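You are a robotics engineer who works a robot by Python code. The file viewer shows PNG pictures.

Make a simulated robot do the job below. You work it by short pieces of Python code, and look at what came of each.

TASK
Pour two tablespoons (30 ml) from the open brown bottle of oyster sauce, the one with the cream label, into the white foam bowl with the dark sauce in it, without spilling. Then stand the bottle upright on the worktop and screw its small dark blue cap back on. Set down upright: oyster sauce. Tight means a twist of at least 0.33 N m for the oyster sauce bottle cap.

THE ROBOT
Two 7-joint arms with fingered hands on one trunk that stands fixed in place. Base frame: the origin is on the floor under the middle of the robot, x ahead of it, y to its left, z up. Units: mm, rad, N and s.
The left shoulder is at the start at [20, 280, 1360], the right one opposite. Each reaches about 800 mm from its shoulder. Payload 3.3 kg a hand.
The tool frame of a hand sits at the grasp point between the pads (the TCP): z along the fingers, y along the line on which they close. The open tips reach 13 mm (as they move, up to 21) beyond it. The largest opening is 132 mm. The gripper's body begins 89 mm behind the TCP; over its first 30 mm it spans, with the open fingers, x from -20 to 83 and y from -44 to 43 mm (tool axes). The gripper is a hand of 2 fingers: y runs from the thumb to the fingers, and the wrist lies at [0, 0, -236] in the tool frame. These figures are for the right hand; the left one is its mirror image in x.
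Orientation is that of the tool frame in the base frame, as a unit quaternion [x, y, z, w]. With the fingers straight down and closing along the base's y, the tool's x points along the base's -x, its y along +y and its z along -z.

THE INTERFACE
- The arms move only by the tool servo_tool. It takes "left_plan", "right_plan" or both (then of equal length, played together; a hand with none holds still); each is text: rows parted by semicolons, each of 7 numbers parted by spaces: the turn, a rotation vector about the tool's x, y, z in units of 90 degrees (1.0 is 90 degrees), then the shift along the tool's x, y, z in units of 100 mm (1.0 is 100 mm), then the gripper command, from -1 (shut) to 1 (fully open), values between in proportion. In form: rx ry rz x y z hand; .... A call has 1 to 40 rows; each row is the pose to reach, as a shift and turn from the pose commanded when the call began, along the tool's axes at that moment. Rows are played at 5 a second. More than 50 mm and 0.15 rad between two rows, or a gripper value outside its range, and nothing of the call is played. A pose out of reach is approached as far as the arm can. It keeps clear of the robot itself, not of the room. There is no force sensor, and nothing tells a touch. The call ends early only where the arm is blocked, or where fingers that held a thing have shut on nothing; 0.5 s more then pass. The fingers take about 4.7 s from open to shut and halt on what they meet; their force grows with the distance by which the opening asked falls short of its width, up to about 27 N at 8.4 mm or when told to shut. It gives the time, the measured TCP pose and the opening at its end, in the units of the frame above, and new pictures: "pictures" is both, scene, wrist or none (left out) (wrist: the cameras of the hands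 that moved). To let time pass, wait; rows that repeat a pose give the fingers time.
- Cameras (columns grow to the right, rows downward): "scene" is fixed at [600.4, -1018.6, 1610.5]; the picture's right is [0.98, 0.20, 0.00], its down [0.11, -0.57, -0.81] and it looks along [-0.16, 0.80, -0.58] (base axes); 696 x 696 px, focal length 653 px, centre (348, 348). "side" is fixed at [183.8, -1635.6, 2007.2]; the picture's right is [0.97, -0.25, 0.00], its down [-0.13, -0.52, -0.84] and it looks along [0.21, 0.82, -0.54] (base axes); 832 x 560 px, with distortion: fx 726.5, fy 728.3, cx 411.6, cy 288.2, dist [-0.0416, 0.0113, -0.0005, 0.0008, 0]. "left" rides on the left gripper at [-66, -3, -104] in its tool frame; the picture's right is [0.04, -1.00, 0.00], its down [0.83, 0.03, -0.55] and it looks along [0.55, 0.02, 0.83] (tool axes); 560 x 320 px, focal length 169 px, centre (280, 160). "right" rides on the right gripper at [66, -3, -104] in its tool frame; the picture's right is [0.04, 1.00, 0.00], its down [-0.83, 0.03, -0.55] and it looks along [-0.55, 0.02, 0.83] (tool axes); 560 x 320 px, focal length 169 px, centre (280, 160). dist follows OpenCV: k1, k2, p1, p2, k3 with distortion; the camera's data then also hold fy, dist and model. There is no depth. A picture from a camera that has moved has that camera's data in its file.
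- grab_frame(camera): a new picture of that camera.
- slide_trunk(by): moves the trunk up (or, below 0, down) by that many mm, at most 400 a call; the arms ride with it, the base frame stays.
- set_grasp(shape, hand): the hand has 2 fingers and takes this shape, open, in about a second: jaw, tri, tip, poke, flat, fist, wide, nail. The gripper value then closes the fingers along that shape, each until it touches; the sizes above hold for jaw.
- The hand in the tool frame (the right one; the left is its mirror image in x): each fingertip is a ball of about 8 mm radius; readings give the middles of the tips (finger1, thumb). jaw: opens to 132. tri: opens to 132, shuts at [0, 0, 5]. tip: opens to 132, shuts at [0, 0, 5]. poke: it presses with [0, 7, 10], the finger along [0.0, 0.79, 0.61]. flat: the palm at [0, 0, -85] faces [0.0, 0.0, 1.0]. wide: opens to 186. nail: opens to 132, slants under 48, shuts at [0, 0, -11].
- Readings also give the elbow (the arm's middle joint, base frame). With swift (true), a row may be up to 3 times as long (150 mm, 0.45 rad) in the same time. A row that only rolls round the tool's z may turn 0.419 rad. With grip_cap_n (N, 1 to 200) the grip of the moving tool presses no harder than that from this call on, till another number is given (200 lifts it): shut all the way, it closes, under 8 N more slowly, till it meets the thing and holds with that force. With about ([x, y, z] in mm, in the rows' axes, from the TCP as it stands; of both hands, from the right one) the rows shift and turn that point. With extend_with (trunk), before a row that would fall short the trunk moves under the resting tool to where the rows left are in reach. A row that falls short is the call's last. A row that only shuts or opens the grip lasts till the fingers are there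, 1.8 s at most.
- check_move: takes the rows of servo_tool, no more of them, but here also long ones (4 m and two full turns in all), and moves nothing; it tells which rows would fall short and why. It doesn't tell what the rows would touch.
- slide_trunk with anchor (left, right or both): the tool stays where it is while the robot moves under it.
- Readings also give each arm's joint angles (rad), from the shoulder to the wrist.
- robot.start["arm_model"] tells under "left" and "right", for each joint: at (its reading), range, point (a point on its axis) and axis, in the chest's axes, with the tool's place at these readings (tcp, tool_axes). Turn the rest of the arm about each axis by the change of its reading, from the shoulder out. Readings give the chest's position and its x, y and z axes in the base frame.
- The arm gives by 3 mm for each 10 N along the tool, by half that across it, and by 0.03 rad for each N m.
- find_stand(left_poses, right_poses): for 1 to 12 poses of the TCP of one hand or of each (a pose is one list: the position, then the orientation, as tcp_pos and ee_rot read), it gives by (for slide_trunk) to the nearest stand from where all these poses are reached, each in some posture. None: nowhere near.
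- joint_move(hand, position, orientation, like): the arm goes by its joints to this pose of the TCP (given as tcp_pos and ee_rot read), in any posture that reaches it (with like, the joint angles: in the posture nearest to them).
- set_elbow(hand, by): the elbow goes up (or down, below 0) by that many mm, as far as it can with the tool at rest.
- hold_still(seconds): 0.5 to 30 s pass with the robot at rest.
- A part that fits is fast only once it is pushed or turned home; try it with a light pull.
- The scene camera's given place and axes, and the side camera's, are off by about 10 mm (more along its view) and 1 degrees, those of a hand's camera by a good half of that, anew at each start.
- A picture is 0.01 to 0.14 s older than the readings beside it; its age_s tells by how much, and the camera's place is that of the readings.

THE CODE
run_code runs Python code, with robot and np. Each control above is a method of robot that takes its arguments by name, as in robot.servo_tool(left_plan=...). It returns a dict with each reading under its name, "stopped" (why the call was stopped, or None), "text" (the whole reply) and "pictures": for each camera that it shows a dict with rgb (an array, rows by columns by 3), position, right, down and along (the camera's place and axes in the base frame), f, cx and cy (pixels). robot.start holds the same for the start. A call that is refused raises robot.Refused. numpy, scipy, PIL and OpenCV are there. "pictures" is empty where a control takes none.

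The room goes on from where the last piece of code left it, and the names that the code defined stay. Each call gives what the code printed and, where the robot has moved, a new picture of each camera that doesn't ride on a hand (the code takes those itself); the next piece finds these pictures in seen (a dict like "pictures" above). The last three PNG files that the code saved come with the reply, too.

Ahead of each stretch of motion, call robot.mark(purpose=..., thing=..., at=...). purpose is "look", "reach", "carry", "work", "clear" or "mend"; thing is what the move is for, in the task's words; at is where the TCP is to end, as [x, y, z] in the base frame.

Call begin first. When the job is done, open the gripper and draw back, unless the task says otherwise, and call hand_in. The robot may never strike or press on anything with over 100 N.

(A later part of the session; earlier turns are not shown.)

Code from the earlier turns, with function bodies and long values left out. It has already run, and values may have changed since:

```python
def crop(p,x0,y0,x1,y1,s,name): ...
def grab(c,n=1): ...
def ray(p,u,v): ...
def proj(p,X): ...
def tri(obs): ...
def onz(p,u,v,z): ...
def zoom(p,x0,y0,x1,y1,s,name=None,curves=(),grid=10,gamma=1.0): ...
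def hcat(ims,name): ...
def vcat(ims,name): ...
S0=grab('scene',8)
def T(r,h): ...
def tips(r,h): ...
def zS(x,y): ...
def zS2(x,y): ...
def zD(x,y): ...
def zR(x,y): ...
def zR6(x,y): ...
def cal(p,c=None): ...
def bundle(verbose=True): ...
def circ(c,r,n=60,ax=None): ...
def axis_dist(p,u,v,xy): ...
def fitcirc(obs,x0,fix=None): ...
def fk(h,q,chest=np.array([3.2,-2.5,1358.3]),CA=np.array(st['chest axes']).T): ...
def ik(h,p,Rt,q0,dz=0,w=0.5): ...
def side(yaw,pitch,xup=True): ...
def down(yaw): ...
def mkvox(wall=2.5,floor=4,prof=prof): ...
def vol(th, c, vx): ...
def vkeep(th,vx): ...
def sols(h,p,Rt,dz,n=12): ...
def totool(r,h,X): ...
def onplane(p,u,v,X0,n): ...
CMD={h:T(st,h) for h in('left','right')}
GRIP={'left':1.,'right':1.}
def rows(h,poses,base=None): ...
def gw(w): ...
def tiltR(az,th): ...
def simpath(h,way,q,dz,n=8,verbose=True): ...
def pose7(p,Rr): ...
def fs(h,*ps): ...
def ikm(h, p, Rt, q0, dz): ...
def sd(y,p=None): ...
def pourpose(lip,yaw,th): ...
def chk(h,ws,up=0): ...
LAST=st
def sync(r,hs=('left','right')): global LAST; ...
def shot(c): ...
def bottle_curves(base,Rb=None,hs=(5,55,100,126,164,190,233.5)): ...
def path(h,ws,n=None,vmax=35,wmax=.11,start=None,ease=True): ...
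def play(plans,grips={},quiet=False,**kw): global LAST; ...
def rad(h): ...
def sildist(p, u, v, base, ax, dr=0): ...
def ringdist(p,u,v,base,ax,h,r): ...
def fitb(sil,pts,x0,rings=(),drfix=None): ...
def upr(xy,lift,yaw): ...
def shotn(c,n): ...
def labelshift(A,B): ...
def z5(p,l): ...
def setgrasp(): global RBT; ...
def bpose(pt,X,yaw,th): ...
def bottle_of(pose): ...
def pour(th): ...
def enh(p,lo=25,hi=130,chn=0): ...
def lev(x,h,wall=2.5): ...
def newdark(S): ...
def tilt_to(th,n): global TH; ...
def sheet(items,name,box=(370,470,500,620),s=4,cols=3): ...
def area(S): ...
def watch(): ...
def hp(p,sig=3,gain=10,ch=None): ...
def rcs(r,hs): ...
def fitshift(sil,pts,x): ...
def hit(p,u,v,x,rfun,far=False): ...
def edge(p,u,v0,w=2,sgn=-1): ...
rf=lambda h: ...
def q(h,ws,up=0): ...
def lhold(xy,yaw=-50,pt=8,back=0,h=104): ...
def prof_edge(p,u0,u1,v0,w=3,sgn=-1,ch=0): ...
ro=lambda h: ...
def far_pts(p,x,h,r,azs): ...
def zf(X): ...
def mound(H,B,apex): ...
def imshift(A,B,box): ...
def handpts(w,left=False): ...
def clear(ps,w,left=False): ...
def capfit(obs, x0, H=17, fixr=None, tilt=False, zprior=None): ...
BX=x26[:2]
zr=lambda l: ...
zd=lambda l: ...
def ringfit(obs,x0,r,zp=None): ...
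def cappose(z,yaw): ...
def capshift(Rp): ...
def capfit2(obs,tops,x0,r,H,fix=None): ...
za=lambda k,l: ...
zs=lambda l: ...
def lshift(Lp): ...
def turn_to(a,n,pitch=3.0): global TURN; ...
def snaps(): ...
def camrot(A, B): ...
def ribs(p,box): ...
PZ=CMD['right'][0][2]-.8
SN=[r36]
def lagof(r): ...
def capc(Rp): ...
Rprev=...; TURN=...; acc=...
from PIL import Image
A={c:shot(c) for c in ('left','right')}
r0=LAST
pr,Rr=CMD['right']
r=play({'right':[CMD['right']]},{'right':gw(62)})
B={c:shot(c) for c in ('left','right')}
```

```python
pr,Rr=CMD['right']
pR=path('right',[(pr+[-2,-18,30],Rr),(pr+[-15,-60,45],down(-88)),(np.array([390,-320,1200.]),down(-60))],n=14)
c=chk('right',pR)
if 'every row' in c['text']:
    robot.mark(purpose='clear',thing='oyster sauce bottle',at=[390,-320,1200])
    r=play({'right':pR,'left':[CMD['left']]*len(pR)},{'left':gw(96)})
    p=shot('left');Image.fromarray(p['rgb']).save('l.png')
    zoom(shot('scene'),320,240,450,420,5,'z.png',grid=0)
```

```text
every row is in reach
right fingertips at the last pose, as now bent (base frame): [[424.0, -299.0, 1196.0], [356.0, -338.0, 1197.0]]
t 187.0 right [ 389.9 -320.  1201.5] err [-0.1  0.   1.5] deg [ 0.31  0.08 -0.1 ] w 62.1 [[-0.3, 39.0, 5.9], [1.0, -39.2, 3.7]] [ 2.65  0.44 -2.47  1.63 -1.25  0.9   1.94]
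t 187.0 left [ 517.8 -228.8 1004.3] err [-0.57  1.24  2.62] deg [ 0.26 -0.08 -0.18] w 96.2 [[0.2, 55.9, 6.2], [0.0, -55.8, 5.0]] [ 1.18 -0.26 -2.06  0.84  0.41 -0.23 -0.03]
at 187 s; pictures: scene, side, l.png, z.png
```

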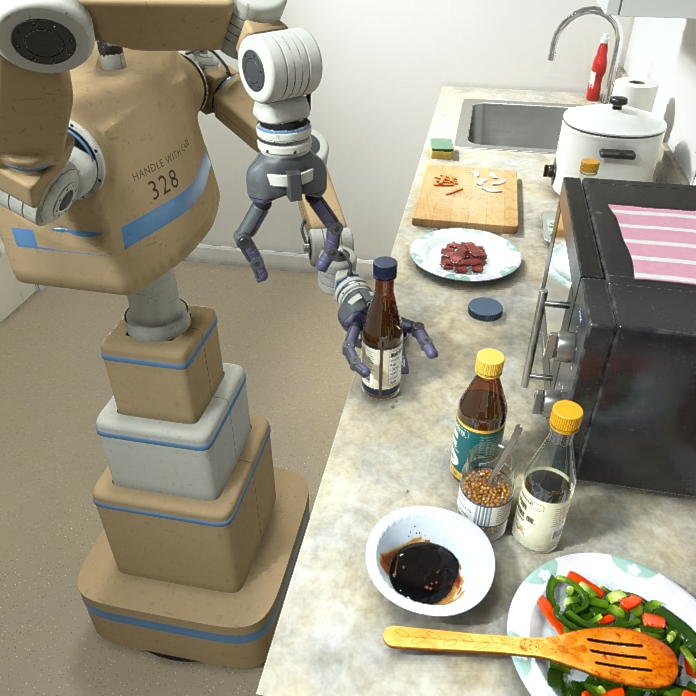

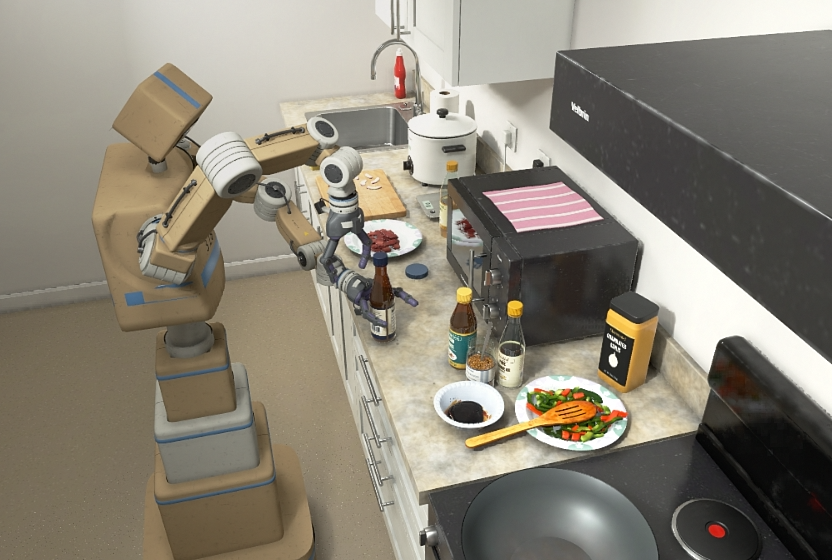

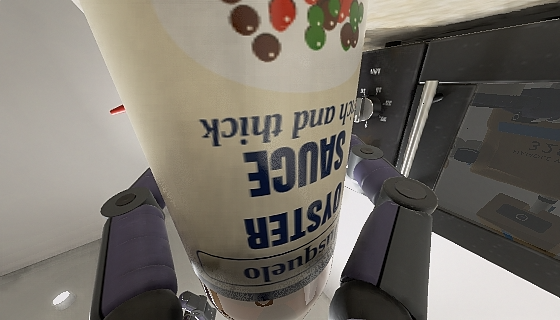

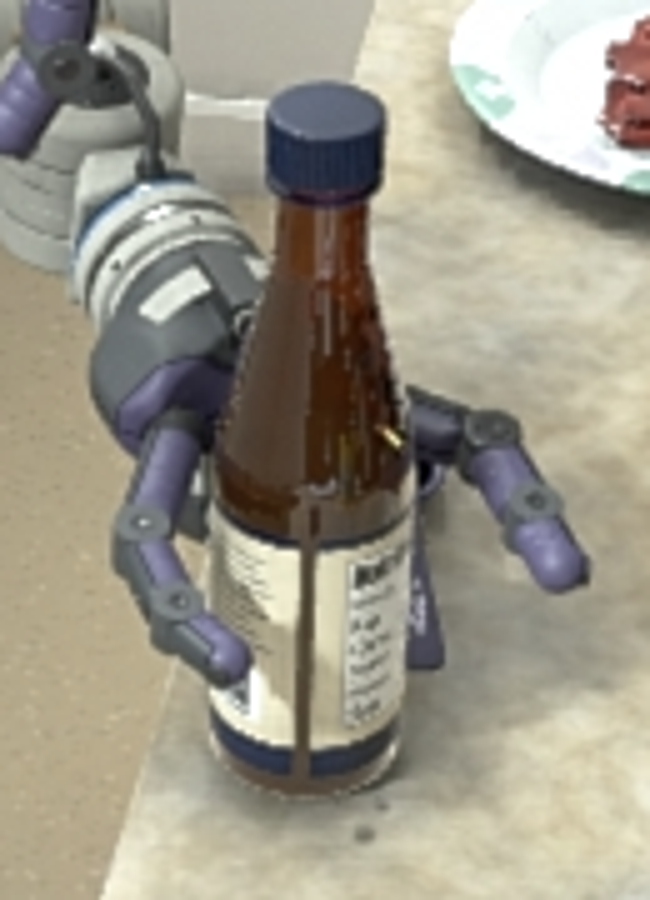

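```python
pl,Rl=CMD['left']
w1=(pl+Rl.apply([0,0,-100])+[0,0,4],Rl)
w2=(pl+Rl.apply([0,0,-230])+[0,0,35],Rl)
pL=path('left',[w1,w2],n=11)
c=chk('left',pL)
if 'every row' in c['text']:
    robot.mark(purpose='clear',thing='oyster sauce bottle',at=[float(v) for v in w2[0]])
    r=play({'left':pL})
    p=shot('left');Image.fromarray(p['rgb'][::-1,::-1]).resize((1120,640),Image.BICUBIC).save('l.png')
    s=shot('scene')
    Image.fromarray(np.hstack([S0['rgb'],s['rgb']])).save('cmp.png')
    zoom(s,330,230,620,640,3,'z.png',grid=0)
```

```text
every row is in reach
left fingertips at the last pose, as now bent (base frame): [[345.0, -78.0, 1070.0], [436.0, -13.0, 1070.0]]
t 190.2 left [ 387.6  -41.8 1070.9] err [-0.13  1.67  2.21] deg [-0.21 -0.12 -0.05] w 96.2 [[0.2, 55.9, 6.2], [0.0, -55.8, 5.0]] [ 1.3   0.47 -2.16  2.16  0.78 -0.61 -0.64]
at 190 s; pictures: scene, side, l.png, cmp.png, z.png
```

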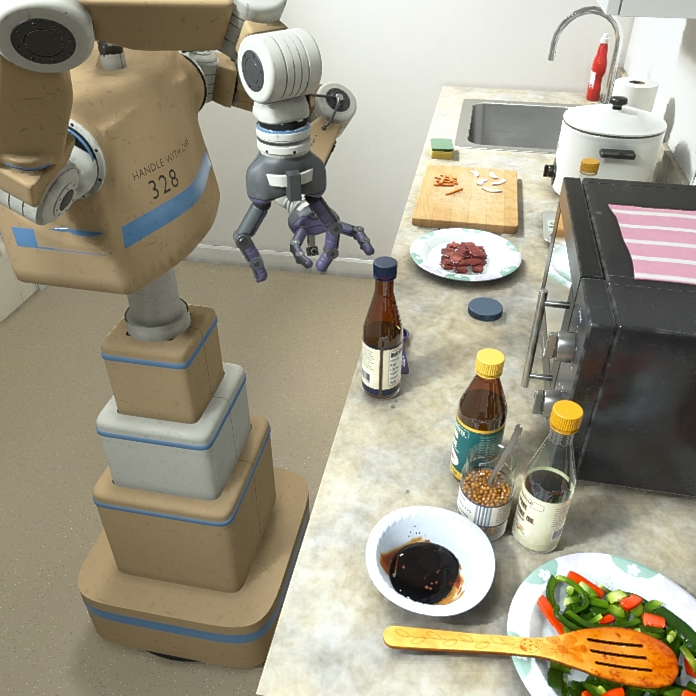

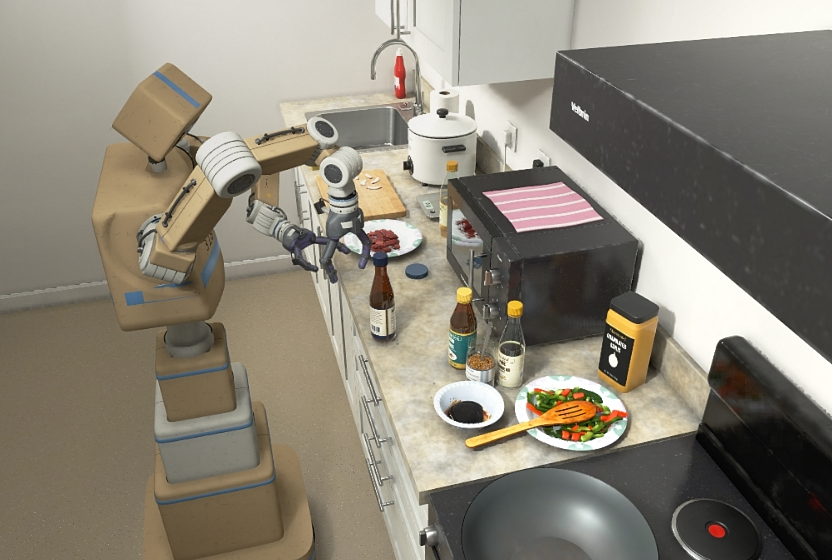

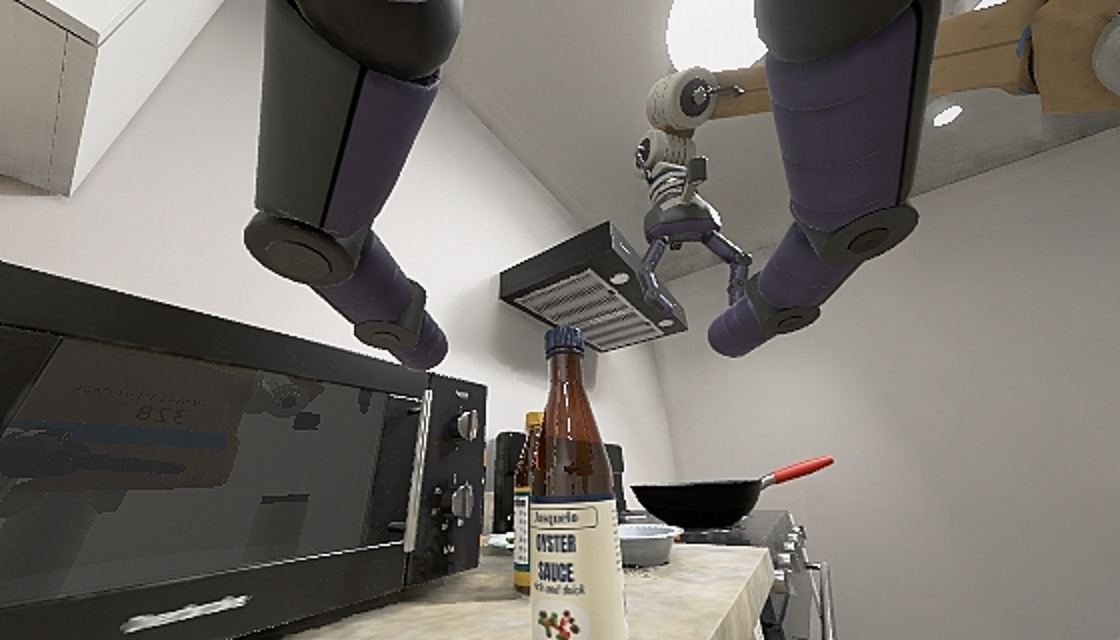

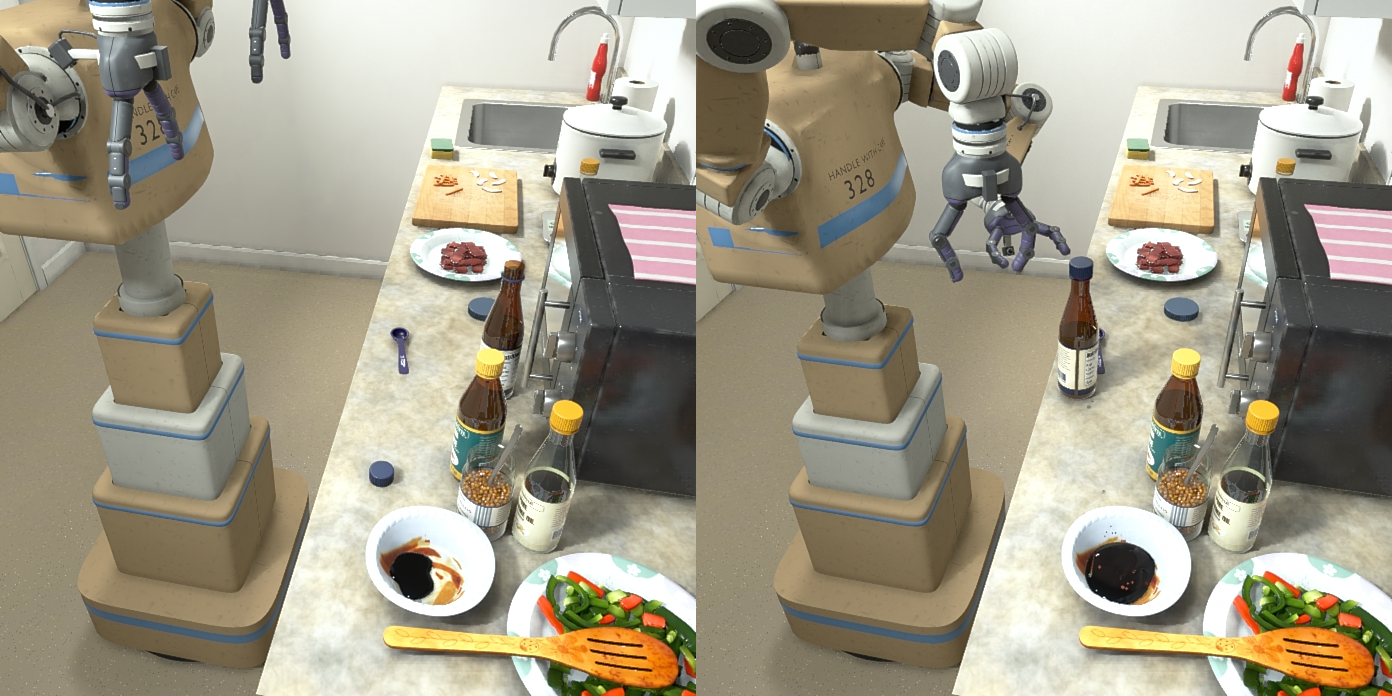

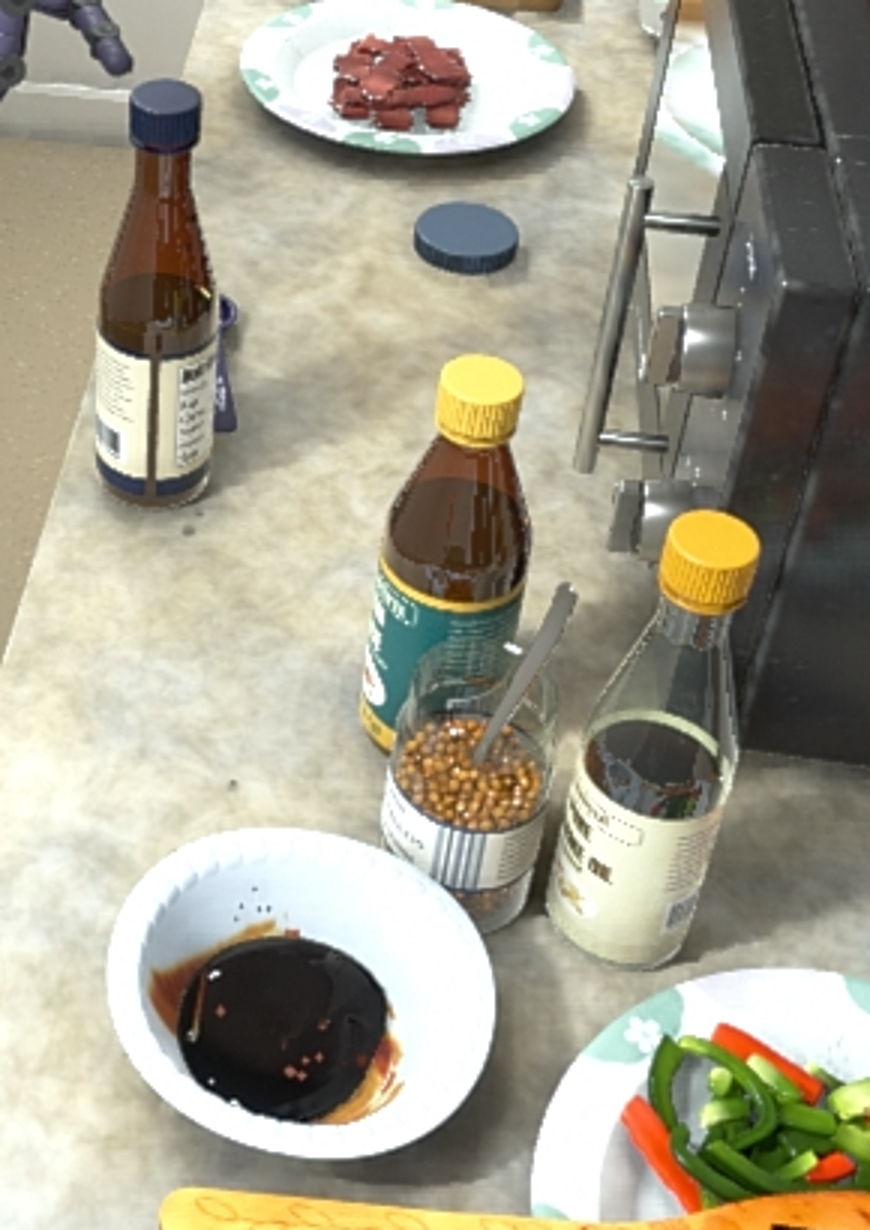

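Request:
hand_in()

```text
Handed in.
```

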